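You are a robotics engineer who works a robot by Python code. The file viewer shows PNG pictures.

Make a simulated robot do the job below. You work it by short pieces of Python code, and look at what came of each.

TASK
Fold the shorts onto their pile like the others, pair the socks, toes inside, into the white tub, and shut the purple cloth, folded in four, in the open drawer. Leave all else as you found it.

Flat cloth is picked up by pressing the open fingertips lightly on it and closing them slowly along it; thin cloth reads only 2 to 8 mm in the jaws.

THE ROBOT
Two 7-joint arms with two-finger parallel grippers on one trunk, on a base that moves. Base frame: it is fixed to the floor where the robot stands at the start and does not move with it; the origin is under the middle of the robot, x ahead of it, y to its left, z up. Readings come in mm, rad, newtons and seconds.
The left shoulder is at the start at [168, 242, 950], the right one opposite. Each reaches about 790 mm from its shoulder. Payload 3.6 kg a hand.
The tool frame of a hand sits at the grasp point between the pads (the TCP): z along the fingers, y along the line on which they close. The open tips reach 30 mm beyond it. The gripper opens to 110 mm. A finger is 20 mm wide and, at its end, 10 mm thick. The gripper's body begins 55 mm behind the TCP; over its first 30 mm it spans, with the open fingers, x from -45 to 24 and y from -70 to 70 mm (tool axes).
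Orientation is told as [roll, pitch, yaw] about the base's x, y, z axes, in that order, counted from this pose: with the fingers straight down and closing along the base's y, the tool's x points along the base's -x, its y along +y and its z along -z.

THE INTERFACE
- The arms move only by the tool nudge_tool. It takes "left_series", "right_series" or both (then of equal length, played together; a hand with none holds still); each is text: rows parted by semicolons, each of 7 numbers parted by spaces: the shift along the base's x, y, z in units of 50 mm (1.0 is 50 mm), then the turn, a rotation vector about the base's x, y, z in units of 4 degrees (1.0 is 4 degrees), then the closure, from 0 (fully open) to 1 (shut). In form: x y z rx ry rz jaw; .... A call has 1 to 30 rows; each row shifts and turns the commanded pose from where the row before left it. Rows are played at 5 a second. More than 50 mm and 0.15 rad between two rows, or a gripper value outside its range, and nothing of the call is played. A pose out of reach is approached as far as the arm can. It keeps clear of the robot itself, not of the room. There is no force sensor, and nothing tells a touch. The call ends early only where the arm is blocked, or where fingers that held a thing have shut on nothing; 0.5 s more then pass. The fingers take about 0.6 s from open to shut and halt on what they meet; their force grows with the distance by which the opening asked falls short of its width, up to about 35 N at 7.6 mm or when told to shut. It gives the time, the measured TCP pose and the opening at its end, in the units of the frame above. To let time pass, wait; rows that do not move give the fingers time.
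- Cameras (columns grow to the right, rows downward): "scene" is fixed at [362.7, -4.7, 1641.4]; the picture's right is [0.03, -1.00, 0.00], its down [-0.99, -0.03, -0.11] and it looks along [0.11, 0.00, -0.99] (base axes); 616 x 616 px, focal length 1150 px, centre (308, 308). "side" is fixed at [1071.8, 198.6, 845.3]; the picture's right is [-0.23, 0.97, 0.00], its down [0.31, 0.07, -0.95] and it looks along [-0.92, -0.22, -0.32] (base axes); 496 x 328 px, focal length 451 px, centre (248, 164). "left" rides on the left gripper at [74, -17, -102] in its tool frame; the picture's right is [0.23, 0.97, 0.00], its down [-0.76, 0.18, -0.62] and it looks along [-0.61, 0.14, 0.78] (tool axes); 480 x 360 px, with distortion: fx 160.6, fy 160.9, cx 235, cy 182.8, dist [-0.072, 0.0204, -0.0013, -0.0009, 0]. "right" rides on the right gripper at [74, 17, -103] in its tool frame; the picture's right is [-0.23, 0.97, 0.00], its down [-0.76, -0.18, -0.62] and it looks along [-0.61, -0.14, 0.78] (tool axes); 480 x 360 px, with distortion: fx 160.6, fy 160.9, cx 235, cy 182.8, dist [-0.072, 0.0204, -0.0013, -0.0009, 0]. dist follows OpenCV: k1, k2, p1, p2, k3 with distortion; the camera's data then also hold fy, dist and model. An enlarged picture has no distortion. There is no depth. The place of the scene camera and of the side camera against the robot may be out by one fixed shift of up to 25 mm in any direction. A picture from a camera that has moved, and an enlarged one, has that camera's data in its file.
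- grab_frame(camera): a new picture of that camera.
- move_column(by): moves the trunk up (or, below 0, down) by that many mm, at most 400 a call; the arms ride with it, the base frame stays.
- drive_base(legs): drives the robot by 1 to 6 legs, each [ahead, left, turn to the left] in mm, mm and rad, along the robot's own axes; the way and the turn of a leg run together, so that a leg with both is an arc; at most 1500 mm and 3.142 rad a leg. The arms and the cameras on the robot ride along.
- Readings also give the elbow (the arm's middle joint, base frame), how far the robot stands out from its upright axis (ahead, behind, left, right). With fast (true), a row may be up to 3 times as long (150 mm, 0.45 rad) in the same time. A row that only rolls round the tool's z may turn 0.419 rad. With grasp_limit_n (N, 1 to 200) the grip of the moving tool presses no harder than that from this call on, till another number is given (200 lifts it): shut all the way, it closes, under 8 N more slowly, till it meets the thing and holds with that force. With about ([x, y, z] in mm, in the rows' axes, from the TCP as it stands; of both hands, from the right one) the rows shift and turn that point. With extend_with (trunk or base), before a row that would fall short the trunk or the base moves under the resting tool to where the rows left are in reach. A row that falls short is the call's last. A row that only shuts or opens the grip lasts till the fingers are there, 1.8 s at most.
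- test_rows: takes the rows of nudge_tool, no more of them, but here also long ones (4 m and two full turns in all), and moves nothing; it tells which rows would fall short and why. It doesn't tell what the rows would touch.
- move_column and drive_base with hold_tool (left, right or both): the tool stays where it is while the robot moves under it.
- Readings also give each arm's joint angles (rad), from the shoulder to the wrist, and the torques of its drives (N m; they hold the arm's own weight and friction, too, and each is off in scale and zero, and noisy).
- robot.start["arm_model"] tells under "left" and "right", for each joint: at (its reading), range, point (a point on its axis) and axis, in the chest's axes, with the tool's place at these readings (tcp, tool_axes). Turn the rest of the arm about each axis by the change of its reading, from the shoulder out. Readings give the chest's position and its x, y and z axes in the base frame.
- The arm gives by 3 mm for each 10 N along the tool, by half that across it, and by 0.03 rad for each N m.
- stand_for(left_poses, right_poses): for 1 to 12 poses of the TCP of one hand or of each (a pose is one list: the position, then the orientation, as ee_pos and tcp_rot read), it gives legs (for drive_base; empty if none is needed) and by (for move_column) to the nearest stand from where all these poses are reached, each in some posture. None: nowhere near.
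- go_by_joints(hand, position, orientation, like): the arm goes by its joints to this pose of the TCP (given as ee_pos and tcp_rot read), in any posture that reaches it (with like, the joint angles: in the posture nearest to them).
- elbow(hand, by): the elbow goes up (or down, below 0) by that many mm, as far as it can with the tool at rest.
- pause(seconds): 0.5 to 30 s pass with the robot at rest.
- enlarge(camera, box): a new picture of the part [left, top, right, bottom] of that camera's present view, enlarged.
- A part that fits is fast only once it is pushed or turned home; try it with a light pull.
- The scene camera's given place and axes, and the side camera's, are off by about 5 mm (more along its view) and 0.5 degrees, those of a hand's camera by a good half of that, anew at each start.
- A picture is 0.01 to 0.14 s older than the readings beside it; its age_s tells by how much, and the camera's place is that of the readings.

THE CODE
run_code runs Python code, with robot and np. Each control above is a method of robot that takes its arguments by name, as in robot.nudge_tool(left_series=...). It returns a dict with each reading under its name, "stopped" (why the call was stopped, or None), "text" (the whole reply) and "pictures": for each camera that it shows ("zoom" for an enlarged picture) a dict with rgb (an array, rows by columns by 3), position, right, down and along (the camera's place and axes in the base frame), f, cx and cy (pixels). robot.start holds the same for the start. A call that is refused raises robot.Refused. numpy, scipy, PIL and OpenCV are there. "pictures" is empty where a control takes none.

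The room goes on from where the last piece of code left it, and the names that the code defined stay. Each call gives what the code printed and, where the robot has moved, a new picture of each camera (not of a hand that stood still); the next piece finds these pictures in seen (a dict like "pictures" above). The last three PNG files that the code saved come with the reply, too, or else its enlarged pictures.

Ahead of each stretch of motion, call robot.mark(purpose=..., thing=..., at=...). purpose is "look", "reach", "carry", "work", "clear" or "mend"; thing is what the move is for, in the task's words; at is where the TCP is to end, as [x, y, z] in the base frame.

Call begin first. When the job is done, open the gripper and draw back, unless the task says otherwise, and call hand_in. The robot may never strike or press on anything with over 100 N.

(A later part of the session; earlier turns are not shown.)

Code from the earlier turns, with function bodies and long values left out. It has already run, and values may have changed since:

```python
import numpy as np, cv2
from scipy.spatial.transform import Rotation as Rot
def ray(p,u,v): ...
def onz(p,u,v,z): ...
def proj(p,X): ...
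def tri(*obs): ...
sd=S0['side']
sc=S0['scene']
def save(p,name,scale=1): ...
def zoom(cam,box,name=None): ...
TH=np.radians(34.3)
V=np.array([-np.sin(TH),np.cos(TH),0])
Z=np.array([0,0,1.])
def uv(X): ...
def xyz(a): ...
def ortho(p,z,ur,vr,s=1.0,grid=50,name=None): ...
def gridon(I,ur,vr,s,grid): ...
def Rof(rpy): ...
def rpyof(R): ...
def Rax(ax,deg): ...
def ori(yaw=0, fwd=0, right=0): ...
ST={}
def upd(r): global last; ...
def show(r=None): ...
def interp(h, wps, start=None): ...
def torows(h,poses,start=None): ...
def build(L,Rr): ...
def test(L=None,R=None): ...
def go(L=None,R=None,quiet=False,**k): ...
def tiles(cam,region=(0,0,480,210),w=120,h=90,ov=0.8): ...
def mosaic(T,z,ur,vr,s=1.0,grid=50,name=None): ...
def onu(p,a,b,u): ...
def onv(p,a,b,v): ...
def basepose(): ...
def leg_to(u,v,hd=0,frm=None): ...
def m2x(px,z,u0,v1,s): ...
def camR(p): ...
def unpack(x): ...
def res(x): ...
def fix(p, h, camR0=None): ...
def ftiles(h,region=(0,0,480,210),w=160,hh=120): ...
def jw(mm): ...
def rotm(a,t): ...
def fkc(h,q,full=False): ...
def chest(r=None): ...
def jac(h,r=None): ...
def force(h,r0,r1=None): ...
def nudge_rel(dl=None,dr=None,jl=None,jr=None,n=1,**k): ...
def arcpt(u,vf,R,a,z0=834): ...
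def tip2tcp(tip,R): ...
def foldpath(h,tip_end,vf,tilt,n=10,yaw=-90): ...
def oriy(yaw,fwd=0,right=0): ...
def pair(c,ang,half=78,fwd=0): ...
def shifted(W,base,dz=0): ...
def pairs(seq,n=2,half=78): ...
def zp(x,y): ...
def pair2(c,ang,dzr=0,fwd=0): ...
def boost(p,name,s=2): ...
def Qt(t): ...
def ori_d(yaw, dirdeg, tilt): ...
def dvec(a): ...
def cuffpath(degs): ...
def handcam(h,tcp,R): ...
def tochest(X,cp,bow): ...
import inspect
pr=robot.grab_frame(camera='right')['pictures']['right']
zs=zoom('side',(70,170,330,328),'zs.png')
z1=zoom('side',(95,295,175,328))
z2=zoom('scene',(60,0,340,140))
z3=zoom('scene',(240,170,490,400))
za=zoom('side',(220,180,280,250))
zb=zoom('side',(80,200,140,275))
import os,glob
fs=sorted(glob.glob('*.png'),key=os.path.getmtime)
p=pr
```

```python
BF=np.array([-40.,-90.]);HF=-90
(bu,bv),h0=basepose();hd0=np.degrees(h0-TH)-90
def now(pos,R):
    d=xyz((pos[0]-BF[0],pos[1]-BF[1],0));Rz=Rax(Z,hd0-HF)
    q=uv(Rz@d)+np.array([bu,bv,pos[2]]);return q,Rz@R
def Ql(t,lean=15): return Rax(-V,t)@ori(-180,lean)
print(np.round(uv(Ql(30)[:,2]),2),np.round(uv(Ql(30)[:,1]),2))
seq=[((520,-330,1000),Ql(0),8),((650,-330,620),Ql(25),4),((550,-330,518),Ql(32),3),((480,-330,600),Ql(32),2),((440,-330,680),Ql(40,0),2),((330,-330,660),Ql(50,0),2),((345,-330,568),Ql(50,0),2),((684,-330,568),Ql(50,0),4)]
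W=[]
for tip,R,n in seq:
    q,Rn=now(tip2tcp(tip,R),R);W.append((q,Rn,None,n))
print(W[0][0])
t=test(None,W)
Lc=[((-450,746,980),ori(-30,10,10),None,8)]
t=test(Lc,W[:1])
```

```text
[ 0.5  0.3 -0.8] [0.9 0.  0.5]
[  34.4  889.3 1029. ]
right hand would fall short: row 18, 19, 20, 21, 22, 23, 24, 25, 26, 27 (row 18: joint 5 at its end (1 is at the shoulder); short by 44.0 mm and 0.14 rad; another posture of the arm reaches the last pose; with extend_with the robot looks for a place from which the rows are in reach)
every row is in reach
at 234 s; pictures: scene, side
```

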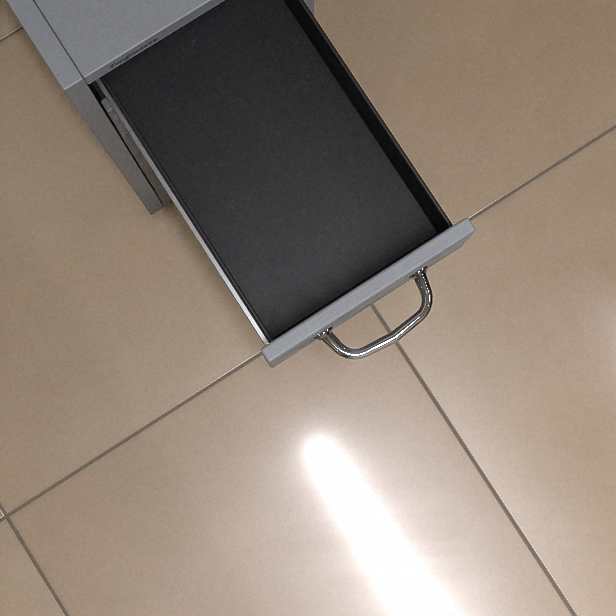

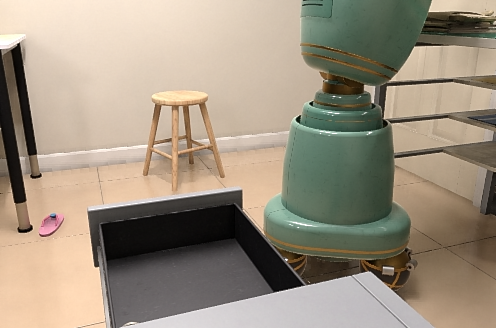

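```python
def Qy(yaw,t,lean=0):
    # lean about closing axis toward the camera side, then tilt toward +u
    cam=np.radians(90+yaw+180)
    return Rax(-V,t)@ori(yaw,lean*np.sin(cam),lean*np.cos(cam))
def tst(seq,first_n=8):
    W=[]
    for tip,R,n in seq:
        q,Rn=now(tip2tcp(tip,R),R);W.append((q,Rn,None,n))
    return test(None,W)
for B in [(-40,-90),(-100,-90),(-60,-40),(-60,-150)]:
  BF=np.array(B,float)
  for y0,yp in [(-180,-225),(-180,-270),(-360,-360),(-360,-300)]:
    print(B,y0,yp,end=': ')
    seq=[((BF[0]+560,BF[1]-240,1000),Qy(y0,0,15),6),((650,-330,620),Qy(y0,25,15),3),((550,-330,518),Qy(y0,36,15),3),((480,-330,600),Qy(y0,36,15),2),((440,-330,680),Qy((2*y0+yp)/3,40,5),2),((330,-330,660),Qy(yp,50),3),((345,-330,568),Qy(yp,50),2),((684,-330,568),Qy(yp,50),4)]
    tst(seq)
```

```text
(-40, -90) -180 -225: right hand would fall short: row 14, 15, 16, 17, 18, 19, 20, 21, 22, 23, 24, 25 (row 14: joint 5 at its end (1 is at the shoulder); short by 38.0 mm and 0.0 rad; another posture of the arm reaches the last pose; with extend_with the robot looks for a place from which the rows are in reach)
(-40, -90) -180 -270: right hand would fall short: row 14, 15, 16, 17, 18, 19, 20, 21, 22, 23, 24, 25 (row 14: joint 5 at its end (1 is at the shoulder); short by 38.0 mm and 0.0 rad; another posture of the arm reaches the last pose; with extend_with the robot looks for a place from which the rows are in reach)
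(-40, -90) -360 -360: right hand would fall short: row 12, 13, 14, 15, 16, 17, 18, 19, 20, 21, 22, 23, 24, 25 (row 12: joint 5, 7 at its end (1 is at the shoulder); short by 47.0 mm and 0.07 rad; another posture of the arm reaches the last pose; with extend_with the robot looks for a place from which the rows are in reach)
(-40, -90) -360 -300: right hand would fall short: row 12, 13, 14, 15, 16, 17, 18, 19, 20, 21, 22, 23, 24, 25 (row 12: joint 5, 7 at its end (1 is at the shoulder); short by 47.0 mm and 0.07 rad; another posture of the arm reaches the last pose; with extend_with the robot looks for a place from which the rows are in reach)
(-100, -90) -180 -225: right hand would fall short: row 15, 16, 17, 18, 19, 20, 21, 22, 23, 24, 25 (row 15: joint 5 at its end (1 is at the shoulder); short by 31.0 mm and 0.122 rad; another posture of the arm reaches the last pose; with extend_with the robot looks for a place from which the rows are in reach)
(-100, -90) -180 -270: right hand would fall short: row 15, 16, 17, 18, 19, 20, 21, 22, 23, 24, 25 (row 15: joint 5 at its end (1 is at the shoulder); short by 31.0 mm and 0.192 rad; another posture of the arm reaches the last pose; with extend_with the robot looks for a place from which the rows are in reach)
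(-100, -90) -360 -360: right hand would fall short: row 12, 13, 14, 15, 16, 17, 18, 19, 20, 21, 22, 23, 24, 25 (row 12: joint 5, 7 at its end (1 is at the shoulder); short by 9.0 mm and 0.017 rad; another posture of the arm reaches the last pose; with extend_with the robot looks for a place from which the rows are in reach)
(-100, -90) -360 -300: right hand would fall short: row 12, 13, 14, 15, 16, 17, 18, 19, 20, 21, 22, 23, 24, 25 (row 12: joint 5, 7 at its end (1 is at the shoulder); short by 9.0 mm and 0.017 rad; another posture of the arm reaches the last pose; with extend_with the robot looks for a place from which the rows are in reach)
(-60, -40) -180 -225: right hand would fall short: row 15, 16, 17, 18, 19, 20, 21, 22, 23, 24, 25 (row 15: joint 5 at its end (1 is at the shoulder); short by 17.0 mm and 0.052 rad; another posture of the arm reaches the last pose; with extend_with the robot looks for a place from which the rows are in reach)
(-60, -40) -180 -270: right hand would fall short: row 15, 16, 17, 18, 19, 20, 21, 22, 23, 24, 25 (row 15: joint 5 at its end (1 is at the shoulder); short by 17.0 mm and 0.105 rad; another posture of the arm reaches the last pose; with extend_with the robot looks for a place from which the rows are in reach)
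(-60, -40) -360 -360: right hand would fall short: row 12, 13, 14, 15, 16, 17, 18, 19, 20, 21, 22, 23, 24, 25 (row 12: joint 5, 7 at its end (1 is at the shoulder); short by 37.0 mm and 0.052 rad; another posture of the arm reaches the last pose; with extend_with the robot looks for a place from which the rows are in reach)
(-60, -40) -360 -300: right hand would fall short: row 12, 13, 14, 15, 16, 17, 18, 19, 20, 21, 22, 23, 24, 25 (row 12: joint 5, 7 at its end (1 is at the shoulder); short by 37.0 mm and 0.052 rad; another posture of the arm reaches the last pose; with extend_with the robot looks for a place from which the rows are in reach)
(-60, -150) -180 -225: right hand would fall short: row 13, 14, 15, 16, 17, 18, 19, 20, 21, 22, 23, 24, 25 (row 13: joint 5 at its end (1 is at the shoulder); short by 54.0 mm and 0.0 rad; another posture of the arm reaches the last pose; with extend_with the robot looks for a place from which the rows are in reach)
(-60, -150) -180 -270: right hand would fall short: row 13, 14, 15, 16, 17, 18, 19, 20, 21, 22, 23, 24, 25 (row 13: joint 5 at its end (1 is at the shoulder); short by 54.0 mm and 0.0 rad; another posture of the arm reaches the last pose; with extend_with the robot looks for a place from which the rows are in reach)
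(-60, -150) -360 -360: right hand would fall short: row 12, 13, 14, 15, 16, 17, 18, 19, 20, 21, 22, 23, 24, 25 (row 12: joint 5, 7 at its end (1 is at the shoulder); short by 26.0 mm and 0.052 rad; another posture of the arm reaches the last pose; with extend_with the robot looks for a place from which the rows are in reach)
(-60, -150) -360 -300: right hand would fall short: row 12, 13, 14, 15, 16, 17, 18, 19, 20, 21, 22, 23, 24, 25 (row 12: joint 5, 7 at its end (1 is at the shoulder); short by 26.0 mm and 0.052 rad; another posture of the arm reaches the last pose; with extend_with the robot looks for a place from which the rows are in reach)
at 234 s; pictures: scene, side
```

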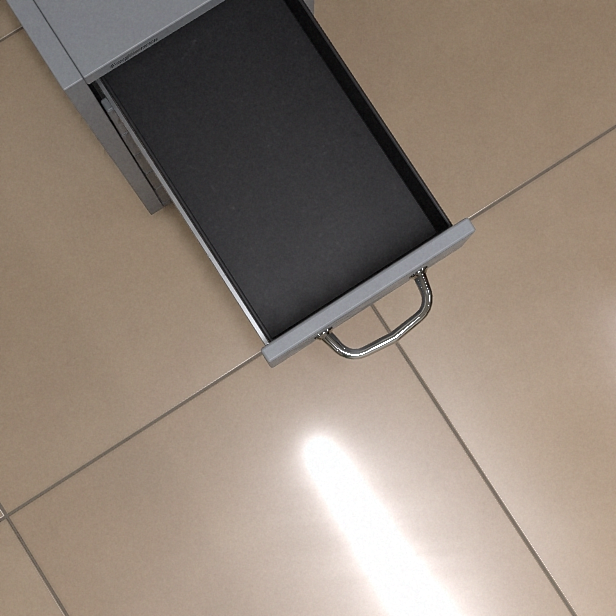

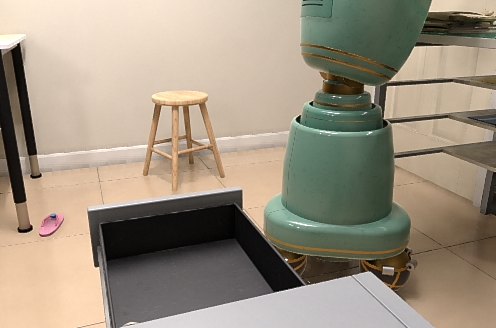

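```python
import io,contextlib
def tq(seq):
    with contextlib.redirect_stdout(io.StringIO()): t=tst(seq)
    s=t['text'];return 'OK' if 'every row' in s else s[s.find('(row'):][:95]
for B in [(-60,-40),(-100,-40),(-100,20),(-60,20),(-140,-40)]:
  BF=np.array(B,float)
  for y0,yp,tp in [(-180,-180,25),(-180,-180,35),(-180,-225,30)]:
    seq=[((520,-330,1000),Qy(y0,0,15),6),((650,-330,620),Qy(y0,25,15),3),((550,-330,518),Qy(y0,36,15),3),((490,-330,560),Qy(y0,34,15),2),((440,-330,660),Qy((2*y0+yp)/3,tp,5),2),((330,-330,660),Qy(yp,tp),3),((345,-330,568),Qy(yp,tp),2),((684,-330,568),Qy(yp,tp),4)]
    print(B,y0,yp,tp,tq(seq))
```

```text
(-60, -40) -180 -180 25 (row 18: joint 5 at its end (1 is at the shoulder); short by 33.0 mm and 0.035 rad; another pos
(-60, -40) -180 -180 35 (row 15: joint 5 at its end (1 is at the shoulder); short by 4.0 mm and 0.0 rad; another postur
(-60, -40) -180 -225 30 (row 16: joint 5 at its end (1 is at the shoulder); short by 46.0 mm and 0.14 rad; another post
(-100, -40) -180 -180 25 (row 18: joint 5 at its end (1 is at the shoulder); short by 8.0 mm and 0.0 rad; the last pose 
(-100, -40) -180 -180 35 (row 16: joint 5 at its end (1 is at the shoulder); short by 26.0 mm and 0.052 rad; another pos
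(-100, -40) -180 -225 30 (row 17: joint 5 at its end (1 is at the shoulder); short by 25.0 mm and 0.122 rad; the last po
(-100, 20) -180 -180 25 (row 19: joint 5 at its end (1 is at the shoulder); short by 5.0 mm and 0.0 rad; the last pose 
(-100, 20) -180 -180 35 (row 25: joint 3, 7 at its end (1 is at the shoulder); short by 74.0 mm and 0.0 rad; the last p
(-100, 20) -180 -225 30 (row 25: joint 7 at its end (1 is at the shoulder); short by 74.0 mm and 0.0 rad; the last pose
(-60, 20) -180 -180 25 (row 19: joint 5 at its end (1 is at the shoulder); short by 32.0 mm and 0.035 rad; another pos
(-60, 20) -180 -180 35 (row 18: joint 5 at its end (1 is at the shoulder); short by 36.0 mm and 0.07 rad; another post
(-60, 20) -180 -225 30 (row 17: joint 5 at its end (1 is at the shoulder); short by 7.0 mm and 0.035 rad; another post
(-140, -40) -180 -180 25 (row 9: the arm is stretched; short by 43.0 mm and 0.052 rad; the last pose is in reach with th
(-140, -40) -180 -180 35 (row 9: the arm is stretched; short by 43.0 mm and 0.052 rad; the last pose is in reach with th
(-140, -40) -180 -225 30 (row 9: the arm is stretched; short by 43.0 mm and 0.052 rad; the last pose is in reach with th
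at 234 s; pictures: scene, side
```

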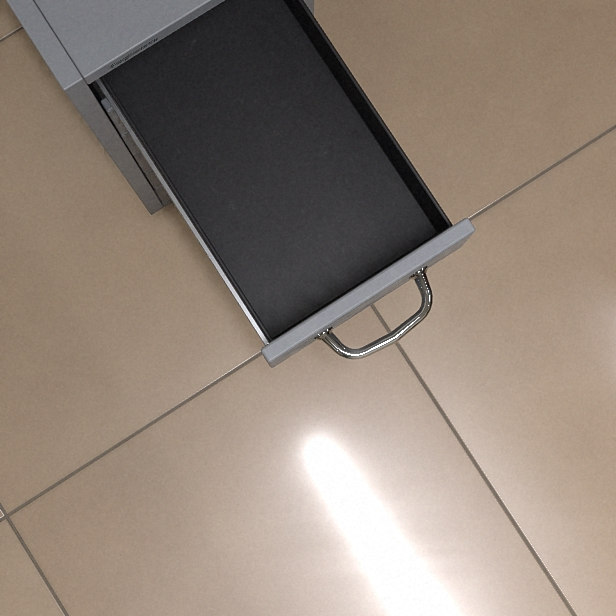

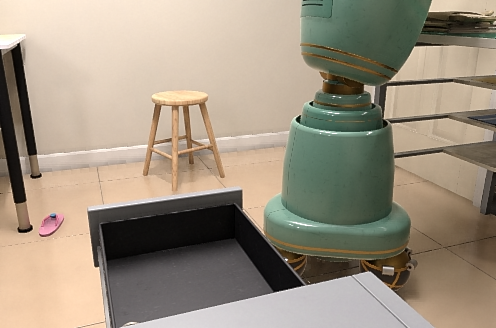

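```python
for B in [(-80,-40),(-100,-40),(-100,-90),(-80,0)]:
  BF=np.array(B,float)
  for y0,yp,tp in [(-180,-180,15),(-180,-135,20),(-180,-110,20),(-180,-270,10)]:
    seq=[((520,-330,1000),Qy(y0,0,15),6),((650,-330,620),Qy(y0,25,15),3),((550,-330,518),Qy(y0,36,15),3),((490,-330,560),Qy(y0,32,15),2),((440,-330,660),Qy((2*y0+yp)/3,tp,5),2),((330,-330,660),Qy(yp,tp),3),((345,-330,568),Qy(yp,tp),2),((500,-330,568),Qy(yp,tp+12),2),((684,-330,568),Qy(yp,tp+20),4)]
    print(B,y0,yp,tp,tq(seq))
m=robot.start['arm_model']['right'];print(m)
```

```text
(-80, -40) -180 -180 15 OK
(-80, -40) -180 -135 20 (row 19: joint 5 at its end (1 is at the shoulder); short by 13.0 mm and 0.052 rad; another pos
(-80, -40) -180 -110 20 (row 19: joint 5 at its end (1 is at the shoulder); short by 9.0 mm and 0.052 rad; another post
(-80, -40) -180 -270 10 OK
(-100, -40) -180 -180 15 OK
(-100, -40) -180 -135 20 (row 20: joint 5 at its end (1 is at the shoulder); short by 32.0 mm and 0.0 rad; another postu
(-100, -40) -180 -110 20 (row 20: joint 5 at its end (1 is at the shoulder); short by 32.0 mm and 0.0 rad; another postu
(-100, -40) -180 -270 10 (row 27: the arm is stretched; short by 12.0 mm and 0.017 rad; the last pose is in reach with t
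(-100, -90) -180 -180 15 OK
(-100, -90) -180 -135 20 (row 20: joint 3, 5 at its end (1 is at the shoulder); short by 36.0 mm and 0.017 rad; another 
(-100, -90) -180 -110 20 (row 20: joint 3, 5 at its end (1 is at the shoulder); short by 36.0 mm and 0.017 rad; another 
(-100, -90) -180 -270 10 (row 27: the arm is stretched; short by 10.0 mm and 0.0 rad; the last pose is in reach with the
(-80, 0) -180 -180 15 OK
(-80, 0) -180 -135 20 (row 20: joint 5 at its end (1 is at the shoulder); short by 13.0 mm and 0.017 rad; another pos
(-80, 0) -180 -110 20 (row 20: joint 5 at its end (1 is at the shoulder); short by 24.0 mm and 0.0 rad; another postu
(-80, 0) -180 -270 10 OK
{'at': [1.83329, 0.76637, -1.56521, 2.18201, -2.33525, 1.87745, -2.32914], 'range': [[-1.15192, 2.96706], [-0.40143, 2.56563], [-2.56563, 2.56563], [0.03491, 2.51327], [-2.86234, 2.86234], [-2.86234, 2.86234], [-3.00197, 3.00197]], 'point': [[19.2, -173.7, 0.0], [19.2, -241.7, 0.0], [84.3, -306.7, 17.6], [255.7, -437.1, 64.0], [297.1, -350.6, 75.7], [326.1, -157.1, 84.4], [349.2, -157.0, 34.5]], 'axis': [[0.0, -1.0, 0.0], [0.2603, 0.0, -0.9655], [0.6956, -0.6936, 0.1875], [-0.264, -0.004, 0.9645], [0.148, 0.988, 0.0447], [-0.3634, 0.5932, -0.7184], [0.4207, 0.0021, -0.9072]], 'slides': [False, False, False, False, False, False, False], 'tcp': [406.0, -156.7, -88.0], 'tool_axes': [[-0.9072, -0.0055, -0.4207], [-0.0059, 1.0, -0.0004], [0.4207, 0.0021, -0.9072]]}
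at 234 s; pictures: scene, side
```

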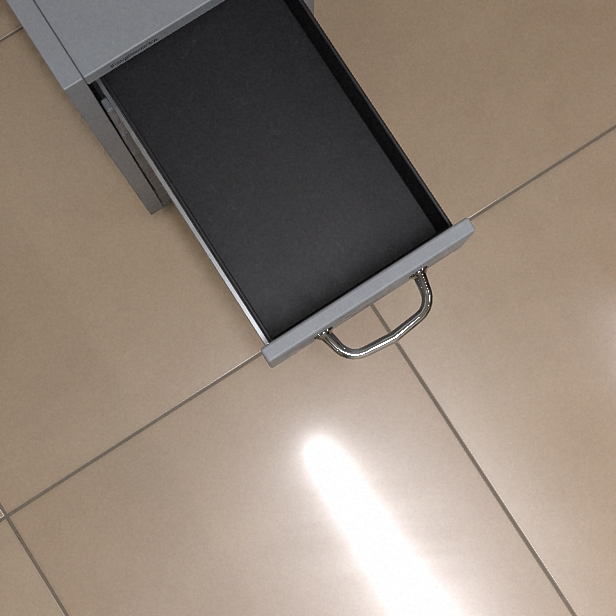

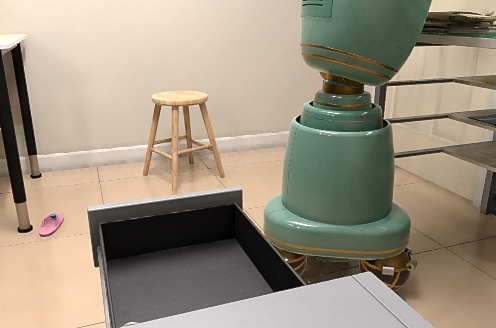

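```python
BF=np.array([-80.,-40.])
Rc=Ql(0);qc,Rn=now(tip2tcp((520,-330,1000),Rc),Rc);print(qc)
p0,R0r=ST['right'];p0=uv(p0)
from scipy.spatial.transform import Slerp
def mid(Ra,Rb,f): return Slerp([0,1],Rot.from_matrix([Ra,Rb]))(f).as_matrix()
W=[(p0+np.array([25,-8,50]),mid(R0r,Rn,0.17),None,2),(p0+np.array([90,-35,72]),mid(R0r,Rn,0.42),None,3),(qc,Rn,None,7)]
Lc=[((-455,736,990),ori(-50,8,5),None,12)]
t=test(Lc,W)
if 'every row' in t['text']:
    robot.mark(purpose='carry',thing='purple cloth',at=xyz(qc).tolist())
    go(Lc,W)
    if not last['stopped']:
        (bu,bv),h0=basepose()
        l1=leg_to(-200,130,0);l2=leg_to(-80,-40,-90,frm=((-200,130),TH+np.pi/2))
        print(l1,l2)
        robot.mark(purpose='carry',thing='purple cloth',at=xyz(tip2tcp((520,-330,1000),Rc)).tolist())
        r=upd(robot.drive_base(legs=[l1,l2]));show()
```

```text
[  83.8  930.1 1029. ]
every row is in reach
t 237.3 stopped None
left [-454.   735.9  990.1] z-ax [0.08, 0.14, -0.99] y-ax [-0.65, 0.76, 0.06] gap 40.3 elbow [-720.1  589.3 1099. ] q [2.286, 1.147, -1.452, 2.316, 2.628, -2.072, 1.037]
right [  84.3  930.1 1028.1] z-ax [-0.26, -0.01, -0.97] y-ax [-0.01, 1.0, -0.0] gap 4.1 elbow [ 239.6  669.1 1147. ] q [2.409, 0.803, -1.855, 1.293, -1.688, 2.021, -1.738]
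base [-205.2  325.8] hd 0.8 chest [-204.8  436.7 1041. ] trunk [-154.0, 609.0] out [660.0, 320.0, 580.0, 520.0]
[-195.8214809824582, -3.7690542672734484, -0.014555739771048515] [-39.26990816987242, -227.76546738526002, -1.5707963267948966]
t 243.0 stopped None
left [335.8 198.2 990.2] z-ax [0.14, -0.08, -0.99] y-ax [0.78, 0.63, 0.05] gap 40.3 elbow [ 195.8  468.2 1098.9] q [2.286, 1.147, -1.452, 2.314, 2.628, -2.072, 1.033]
right [ 517.9 -344.4 1028.2] z-ax [-0.0, 0.26, -0.96] y-ax [1.0, -0.01, -0.0] gap 4.1 elbow [ 253.7 -493.9 1147. ] q [2.407, 0.803, -1.855, 1.292, -1.688, 2.023, -1.742]
base [-79.2 -41.4] hd -90.8 chest [  30.8  -44.5 1040.8] trunk [-154.0, 609.0] out [660.0, 300.0, 580.0, 520.0]
at 243 s; pictures: scene, right, left, side
```

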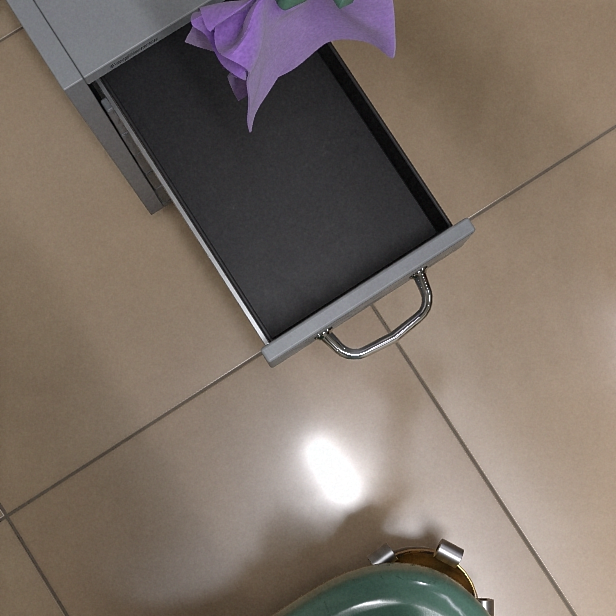

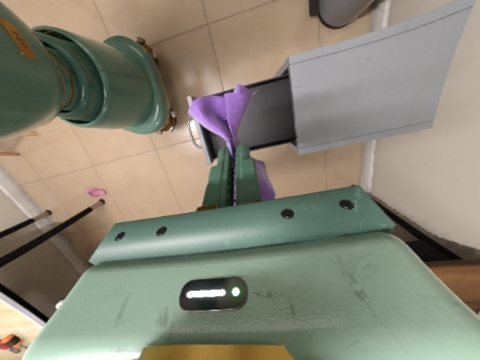

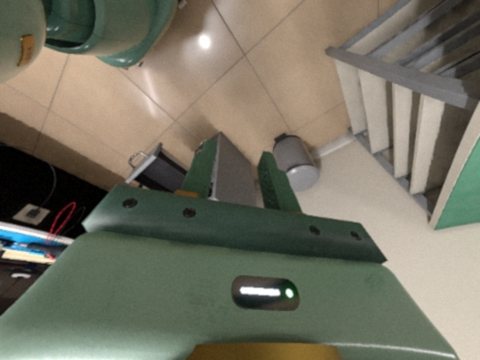

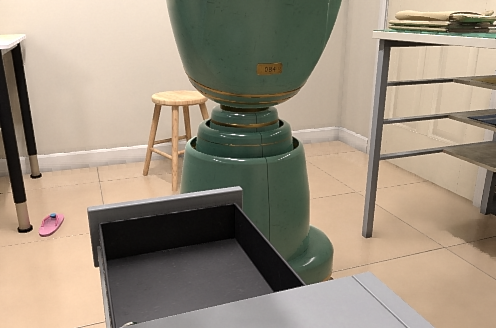

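```python
zc=zoom('scene',(170,0,410,140)); boost(zc,'zc.png',1.5)
pr=robot.grab_frame(camera='right')['pictures']['right']
zr=fix(zoom('right',(170,50,320,180)),'right',camR(pr)); boost(zr,'zr.png',2)
pl=robot.grab_frame(camera='left')['pictures']['left']
zl=fix(zoom('left',(115,120,245,210)),'left',camR(pl)); boost(zl,'zl.png',2)
```

```text
at 244 s; pictures: zc.png, zr.png, zl.png
```

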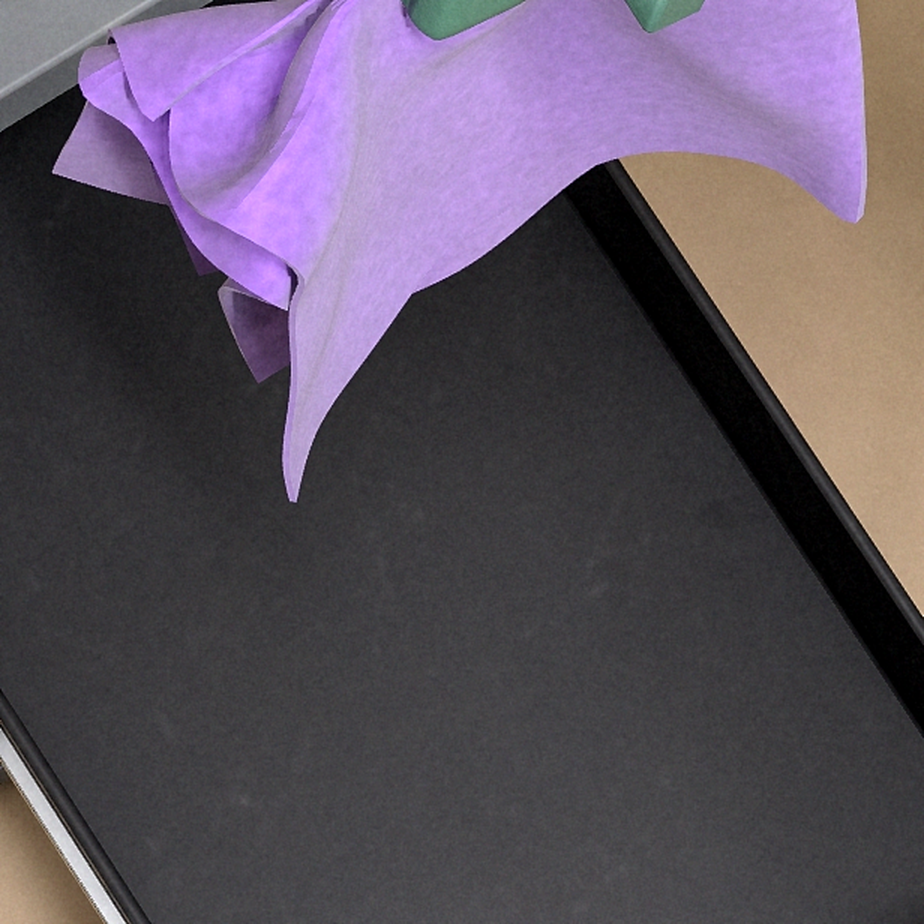

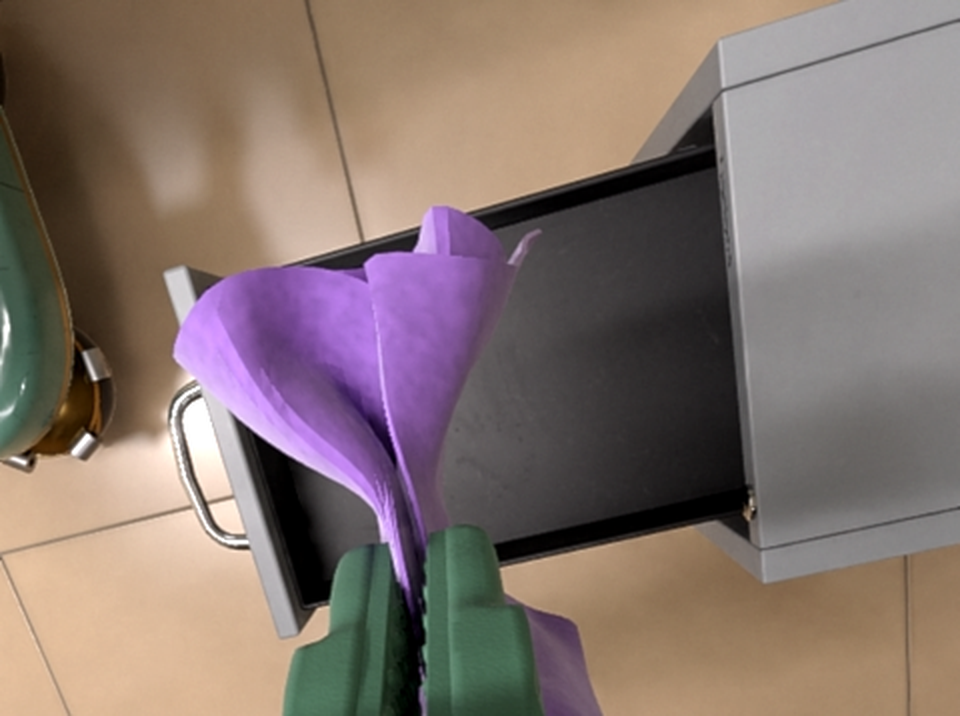

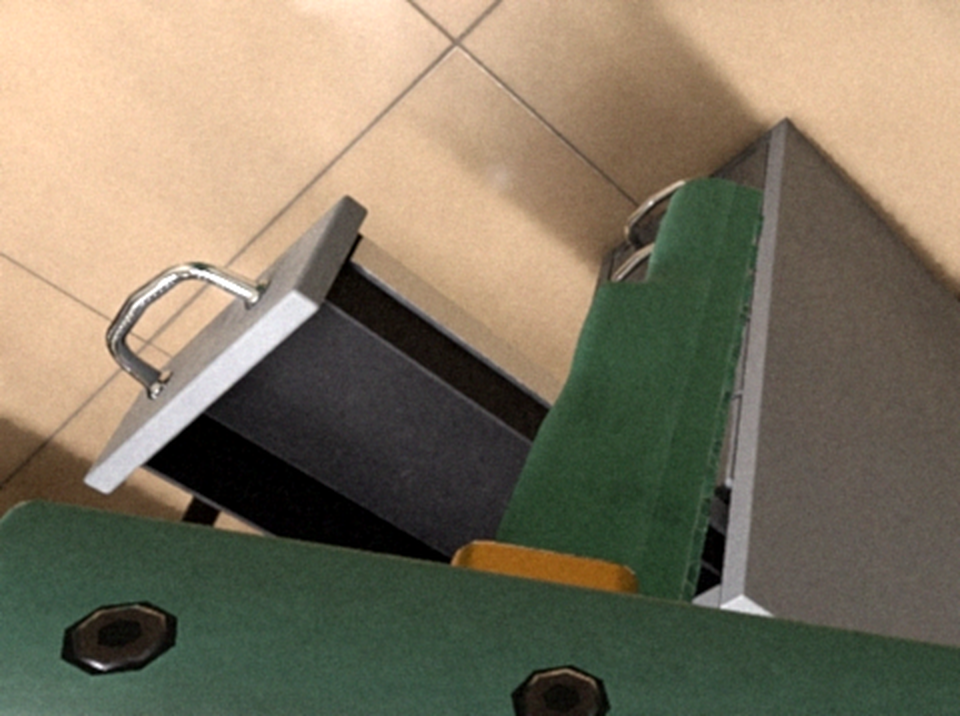

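```python
pts={'+v outer':((165,272),(297,290)),'+v inner':((186,266),(321,305)),'-v outer':((279,637),(84,481)),'-v inner':((298,633),(106,494)),'cab +v':((720,40),(743,596))}
for k,(a,b) in pts.items():
    X,e=tri((zr,a[0]/2,a[1]/2),(zl,b[0]/2,b[1]/2));print(k,uv(X),e)
print('cab -v',uv(onz(zr,764/2,582/2,610)))
print('panel bottom',onu(zl,367/2,211/2,385))
print('floor lines right cam',[uv(onz(zr,x/2,y/2,506)) for x,y in [(715,165),(510,226),(742,486),(500,542)]])
print('floor lines left cam',[uv(onz(zl,x/2,y/2,506)) for x,y in [(206,413),(455,562)]])
print('cab bottom',uv(onz(zl,787/2,119/2,0)))
print('tile cross L',uv(onz(zl,457/2,44/2,0)))
```

```text
+v outer [ 365.8 -212.8  596. ] [3.4, 3.4]
+v inner [ 379.1 -212.7  595.4] [3.6, 3.6]
-v outer [ 365.2 -440.3  598.9] [2.4, 2.4]
-v inner [ 379.  -440.2  599.8] [2.2, 2.2]
cab +v [ 679.  -188.   622.4] [3.4, 3.4]
cab -v [ 679.7 -469.2  610. ]
panel bottom [ 385.  -224.4  492.1]
floor lines right cam [array([ 698.2, -227.4,  506. ]), array([ 567.3, -229.2,  506. ]), array([ 697.9, -427.8,  506. ]), array([ 520.8, -429.3,  506. ])]
floor lines left cam [array([ 407.1, -439. ,  506. ]), array([ 612.8, -443.3,  506. ])]
cab bottom [ 691.8 -189.8    0. ]
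tile cross L [ 431.2 -387.3    0. ]
at 244 s; pictures: none, as the robot has not moved
```

```python
tip=uv(ST['right'][0]+30*ST['right'][1][:,2]);print('tip',tip)
sp={'pointy':(293,500),'c2':(258,382),'c3':(205,273),'c4':(53,173),'c5':(290,308),'c6':(110,38),'c7':(145,121),'c8':(80,80),'-v corner':(858,221)}
rp={'left':(175,355),'mid':(365,265),'top':(432,208),'rtip':(540,232),'r2':(515,266),'-v':(578,625)}
for a,A in sp.items():
    for b,B in rp.items():
        X,e=tri((zc,A[0]/1.5,A[1]/1.5),(zr,B[0]/2,B[1]/2))
        if e[0]<5: print(a,b,np.round(uv(X)-tip),e)
print('finger in scene',uv(onz(zc,440/1.5,40/1.5,tip[2]))-tip)
for z in (-40,-70,-96): print(z,[np.round(uv(onz(zc,x/1.5,y/1.5,tip[2]+z))-tip)[:2].tolist() for x,y in [(293,500),(412,293),(600,162),(858,221),(258,382),(53,173)]])
```

```text
tip [ 517.8 -336.5  999.3]
c3 mid [ -4.  54. -48.] [2.4, 2.4]
c4 top [ 15.  63. -32.] [3.1, 3.1]
c4 rtip [ 37.  59. -91.] [1.2, 1.2]
c5 left [-31.  48.  -3.] [1.8, 1.8]
c6 mid [ 7. 51. 27.] [3.4, 3.4]
c6 top [14. 53. 14.] [0.9, 0.9]
c6 rtip [ 30.  49. -25.] [2.5, 2.5]
c6 r2 [ 26.  47. -20.] [0.6, 0.6]
c7 mid [ 3. 52.  2.] [1.4, 1.4]
c7 top [ 12.  54. -13.] [3.9, 3.9]
c7 r2 [ 26.  48. -57.] [2.2, 2.2]
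c8 top [15. 57.  0.] [1.2, 1.2]
c8 rtip [ 32.  53. -45.] [0.5, 0.5]
c8 r2 [ 28.  51. -38.] [3.0, 3.0]
finger in scene [-8.2  8.7  0. ]
-40 [[-46.0, 61.0], [-28.0, 27.0], [-26.0, -9.0], [-56.0, -39.0], [-27.0, 56.0], [20.0, 65.0]]
-70 [[-38.0, 58.0], [-19.0, 23.0], [-17.0, -15.0], [-49.0, -46.0], [-18.0, 52.0], [30.0, 62.0]]
-96 [[-32.0, 56.0], [-12.0, 19.0], [-10.0, -21.0], [-42.0, -52.0], [-11.0, 50.0], [39.0, 60.0]]
at 244 s; pictures: none, as the robot has not moved
```

```python
R1=Ql(30)
W=[(tip2tcp((585,-332,800),Ql(17)),Ql(17),None,6),(tip2tcp((612,-330,690),Ql(27)),Ql(27),None,4),(tip2tcp((630,-330,635),R1),R1,None,3)]
t=test(None,W)
if 'every row' in t['text']:
    robot.mark(purpose='carry',thing='purple cloth',at=xyz(W[-1][0]).tolist())
    go(None,W)
    pr=robot.grab_frame(camera='right')['pictures']['right']
    zr=fix(zoom('right',(130,20,370,200)),'right',camR(pr)); boost(zr,'zr.png',2)
    zs2=zoom('side',(100,180,340,328)); boost(zs2,'zs.png',2)
    zc=zoom('scene',(100,0,400,300)); boost(zc,'zc.png',1.5)
```

```text
every row is in reach
t 247.5 stopped None
left [335.8 198.6 990.2] z-ax [0.14, -0.08, -0.99] y-ax [0.78, 0.63, 0.05] gap 40.3 elbow [ 194.8  468.5 1099. ] q [2.285, 1.147, -1.452, 2.314, 2.627, -2.07, 1.033]
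right [ 615.4 -336.8  659.5] z-ax [0.48, 0.26, -0.84] y-ax [0.87, 0.0, 0.5] gap 4.1 elbow [ 278.3 -475.7  945. ] q [1.525, 0.735, -1.698, 1.168, -1.822, 0.646, -1.361]
base [-79.1 -41.3] hd -90.8 chest [  30.7  -44.2 1041.3] trunk [-154.0, 609.0] out [720.0, 300.0, 580.0, 500.0]
at 248 s; pictures: scene, right, side, zr.png, zs.png, zc.png
```

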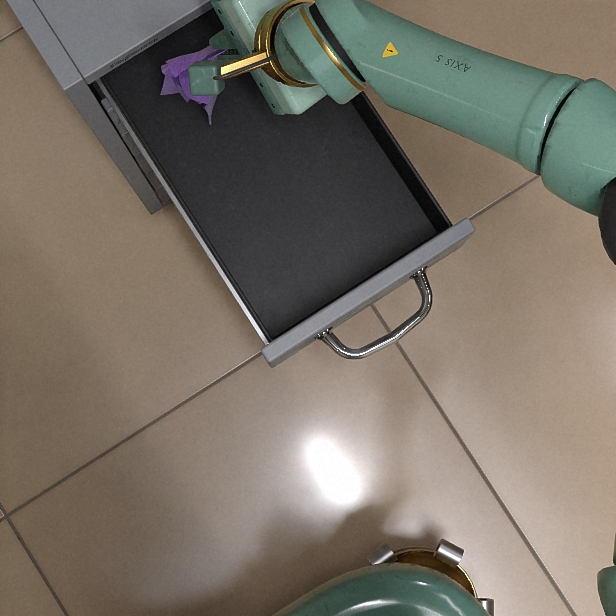

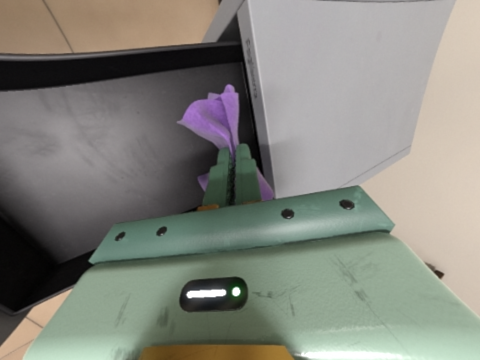

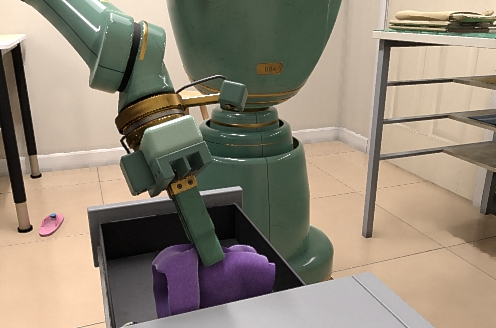

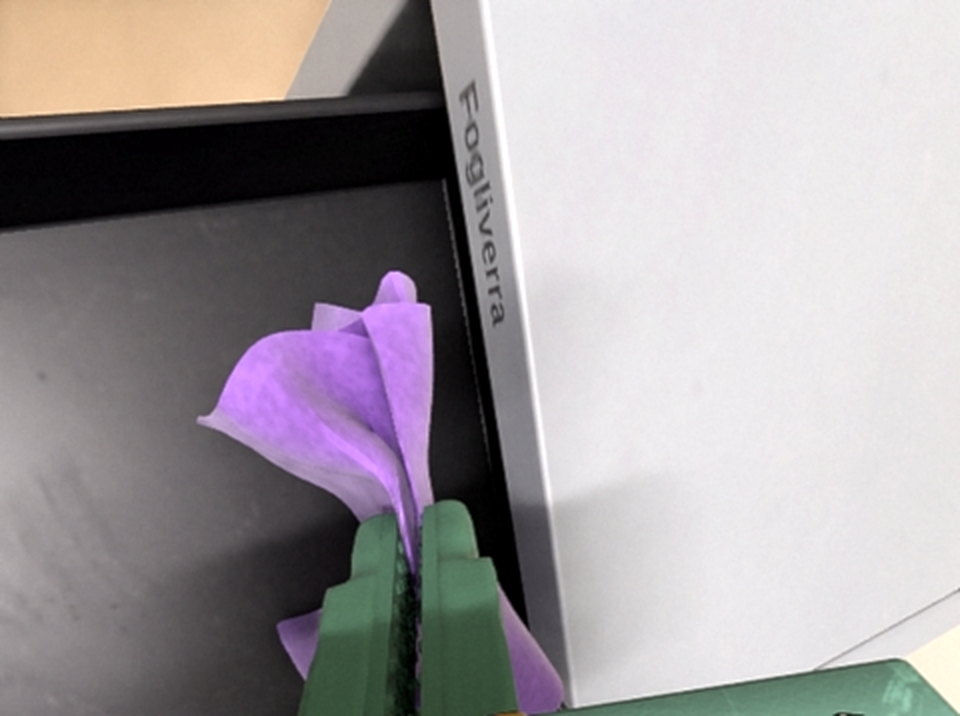

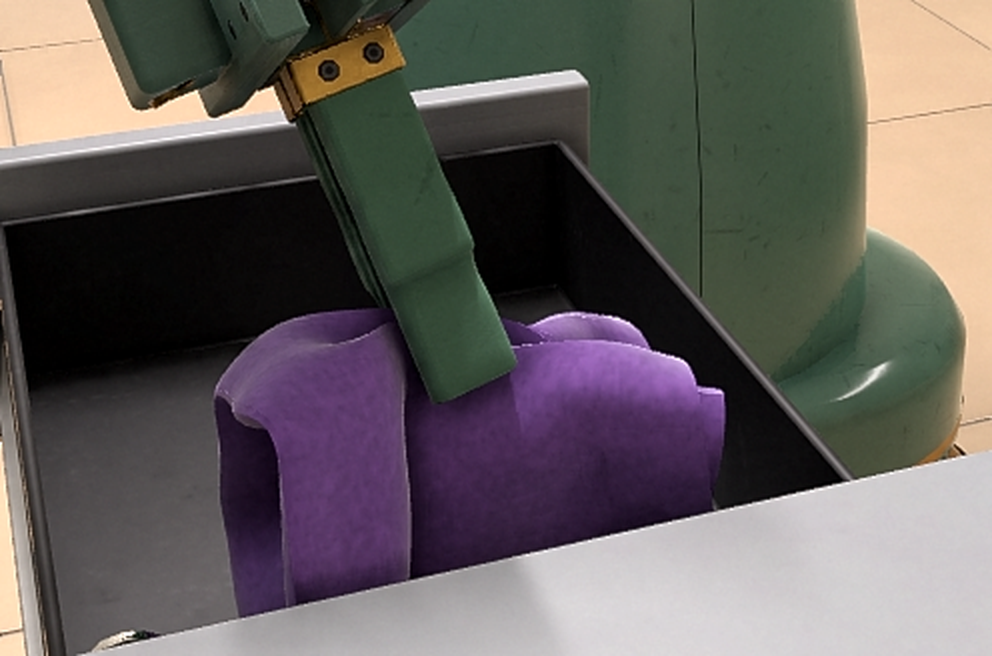

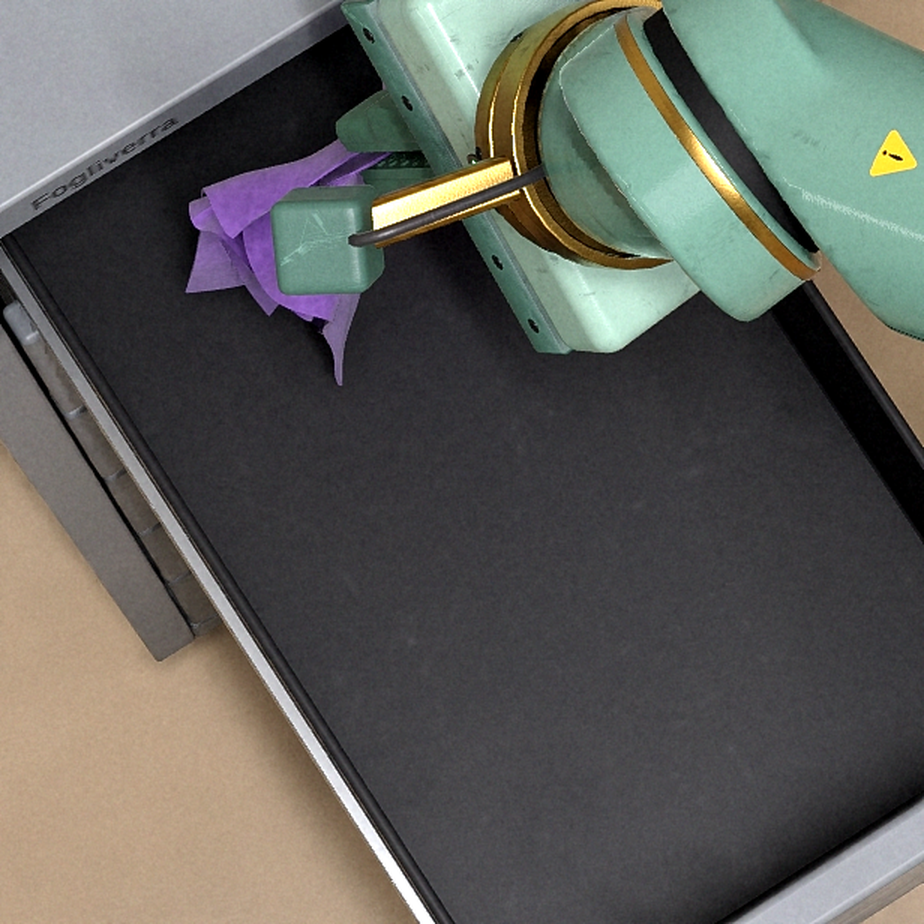

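```python
P,R=ST['right'];tipx=P+30*R[:,2];print('tip',uv(tipx))
for sx in (10,-10):
    X=tipx+sx*R[:,0]+12*R[:,1];print(sx,uv(X),'side px',proj(zs2,X)*2,'scene px',proj(zc,X)*1.5)
X,e=tri((zs2,517/2,370/2),(zc,336/1.5,130/1.5));print('finger corner by fixed cams',uv(X),e)
for nm,a,b in [('pointy',(197,418),(340,384)),('c4',(395,272),(186,292)),('c3',(315,303),(270,315))]:
    X,e=tri((zr,a[0]/2,a[1]/2),(zc,b[0]/1.5,b[1]/1.5));print(nm,uv(X),e)
# floor/wall line and rim from the right camera, v taken from earlier
print('floor edge if v=-229',[onv(zr,x/2,y/2,-229) for x,y in [(5,231),(443,180)]])
print('rim if v=-229',[onv(zr,x/2,y/2,-229) for x,y in [(5,138),(440,110)]])
print('F letter',[ (uv(X),e) for X,e in [tri((zr,470/2,88/2),(zc,36/1.5,205/1.5))]])
```

```text
tip [ 629.9 -329.1  634.3]
10 [ 639.  -319.4  642.5] side px [549.3 299. ] scene px [329.8 134.1]
-10 [ 641.6 -338.8  638.1] side px [471.2 336.6] scene px [382.4  97.5]
finger corner by fixed cams [ 643.2 -325.8  628. ] [2.7, 2.7]
pointy [ 598.  -288.4  557.7] [0.4, 0.4]
c4 [ 634.3 -265.3  625.2] [8.6, 8.6]
c3 [ 604.8 -276.6  655.2] [6.0, 6.0]
floor edge if v=-229 [array([ 567. , -229. ,  537.6]), array([ 712. , -229. ,  537.3])]
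rim if v=-229 [array([ 575.1, -229. ,  593.8]), array([ 681.2, -229. ,  592.2])]
F letter [(array([ 674.3, -236.1,  619.5]), [1.3, 1.3])]
at 248 s; pictures: none, as the robot has not moved
```

```python
FZ=518
path=[((645,-326,632),1),((655,-324,625),1),((648,-323,611),1),((636,-323,598),1),((620,-323,586),1),((600,-323,577),1),((578,-323,567),1),((556,-323,556),1),((536,-323,546),1),((520,-323,540),1)]
W=[(tip2tcp(p,R1),R1,None,n) for p,n in path]
t=test(None,W)
if 'every row' in t['text']:
    r0=last
    robot.mark(purpose='carry',thing='purple cloth',at=xyz(W[-1][0]).tolist())
    go(None,W)
    pr=robot.grab_frame(camera='right')['pictures']['right']
    zr=fix(zoom('right',(150,30,390,210)),'right',camR(pr)); boost(zr,'zr.png',2)
    zs2=zoom('side',(80,180,320,328)); boost(zs2,'zs.png',2)
    zc=zoom('scene',(130,0,430,300)); boost(zc,'zc.png',1.5)
```

```text
every row is in reach
t 250.7 stopped None
left [335.8 198.7 990.2] z-ax [0.14, -0.08, -0.99] y-ax [0.77, 0.63, 0.05] gap 40.3 elbow [ 194.8  468.5 1099. ] q [2.283, 1.147, -1.452, 2.314, 2.627, -2.07, 1.033]
right [ 505.4 -331.5  565.9] z-ax [0.48, 0.26, -0.83] y-ax [0.87, -0.0, 0.5] gap 4.1 elbow [ 220.6 -508.8  899. ] q [1.234, 0.874, -1.655, 1.442, -2.377, 0.464, -0.819]
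base [-79.1 -41.3] hd -90.8 chest [  30.7  -44.2 1041.3] trunk [-154.0, 609.0] out [610.0, 300.0, 580.0, 530.0]
at 251 s; pictures: scene, right, side, zr.png, zs.png, zc.png
```

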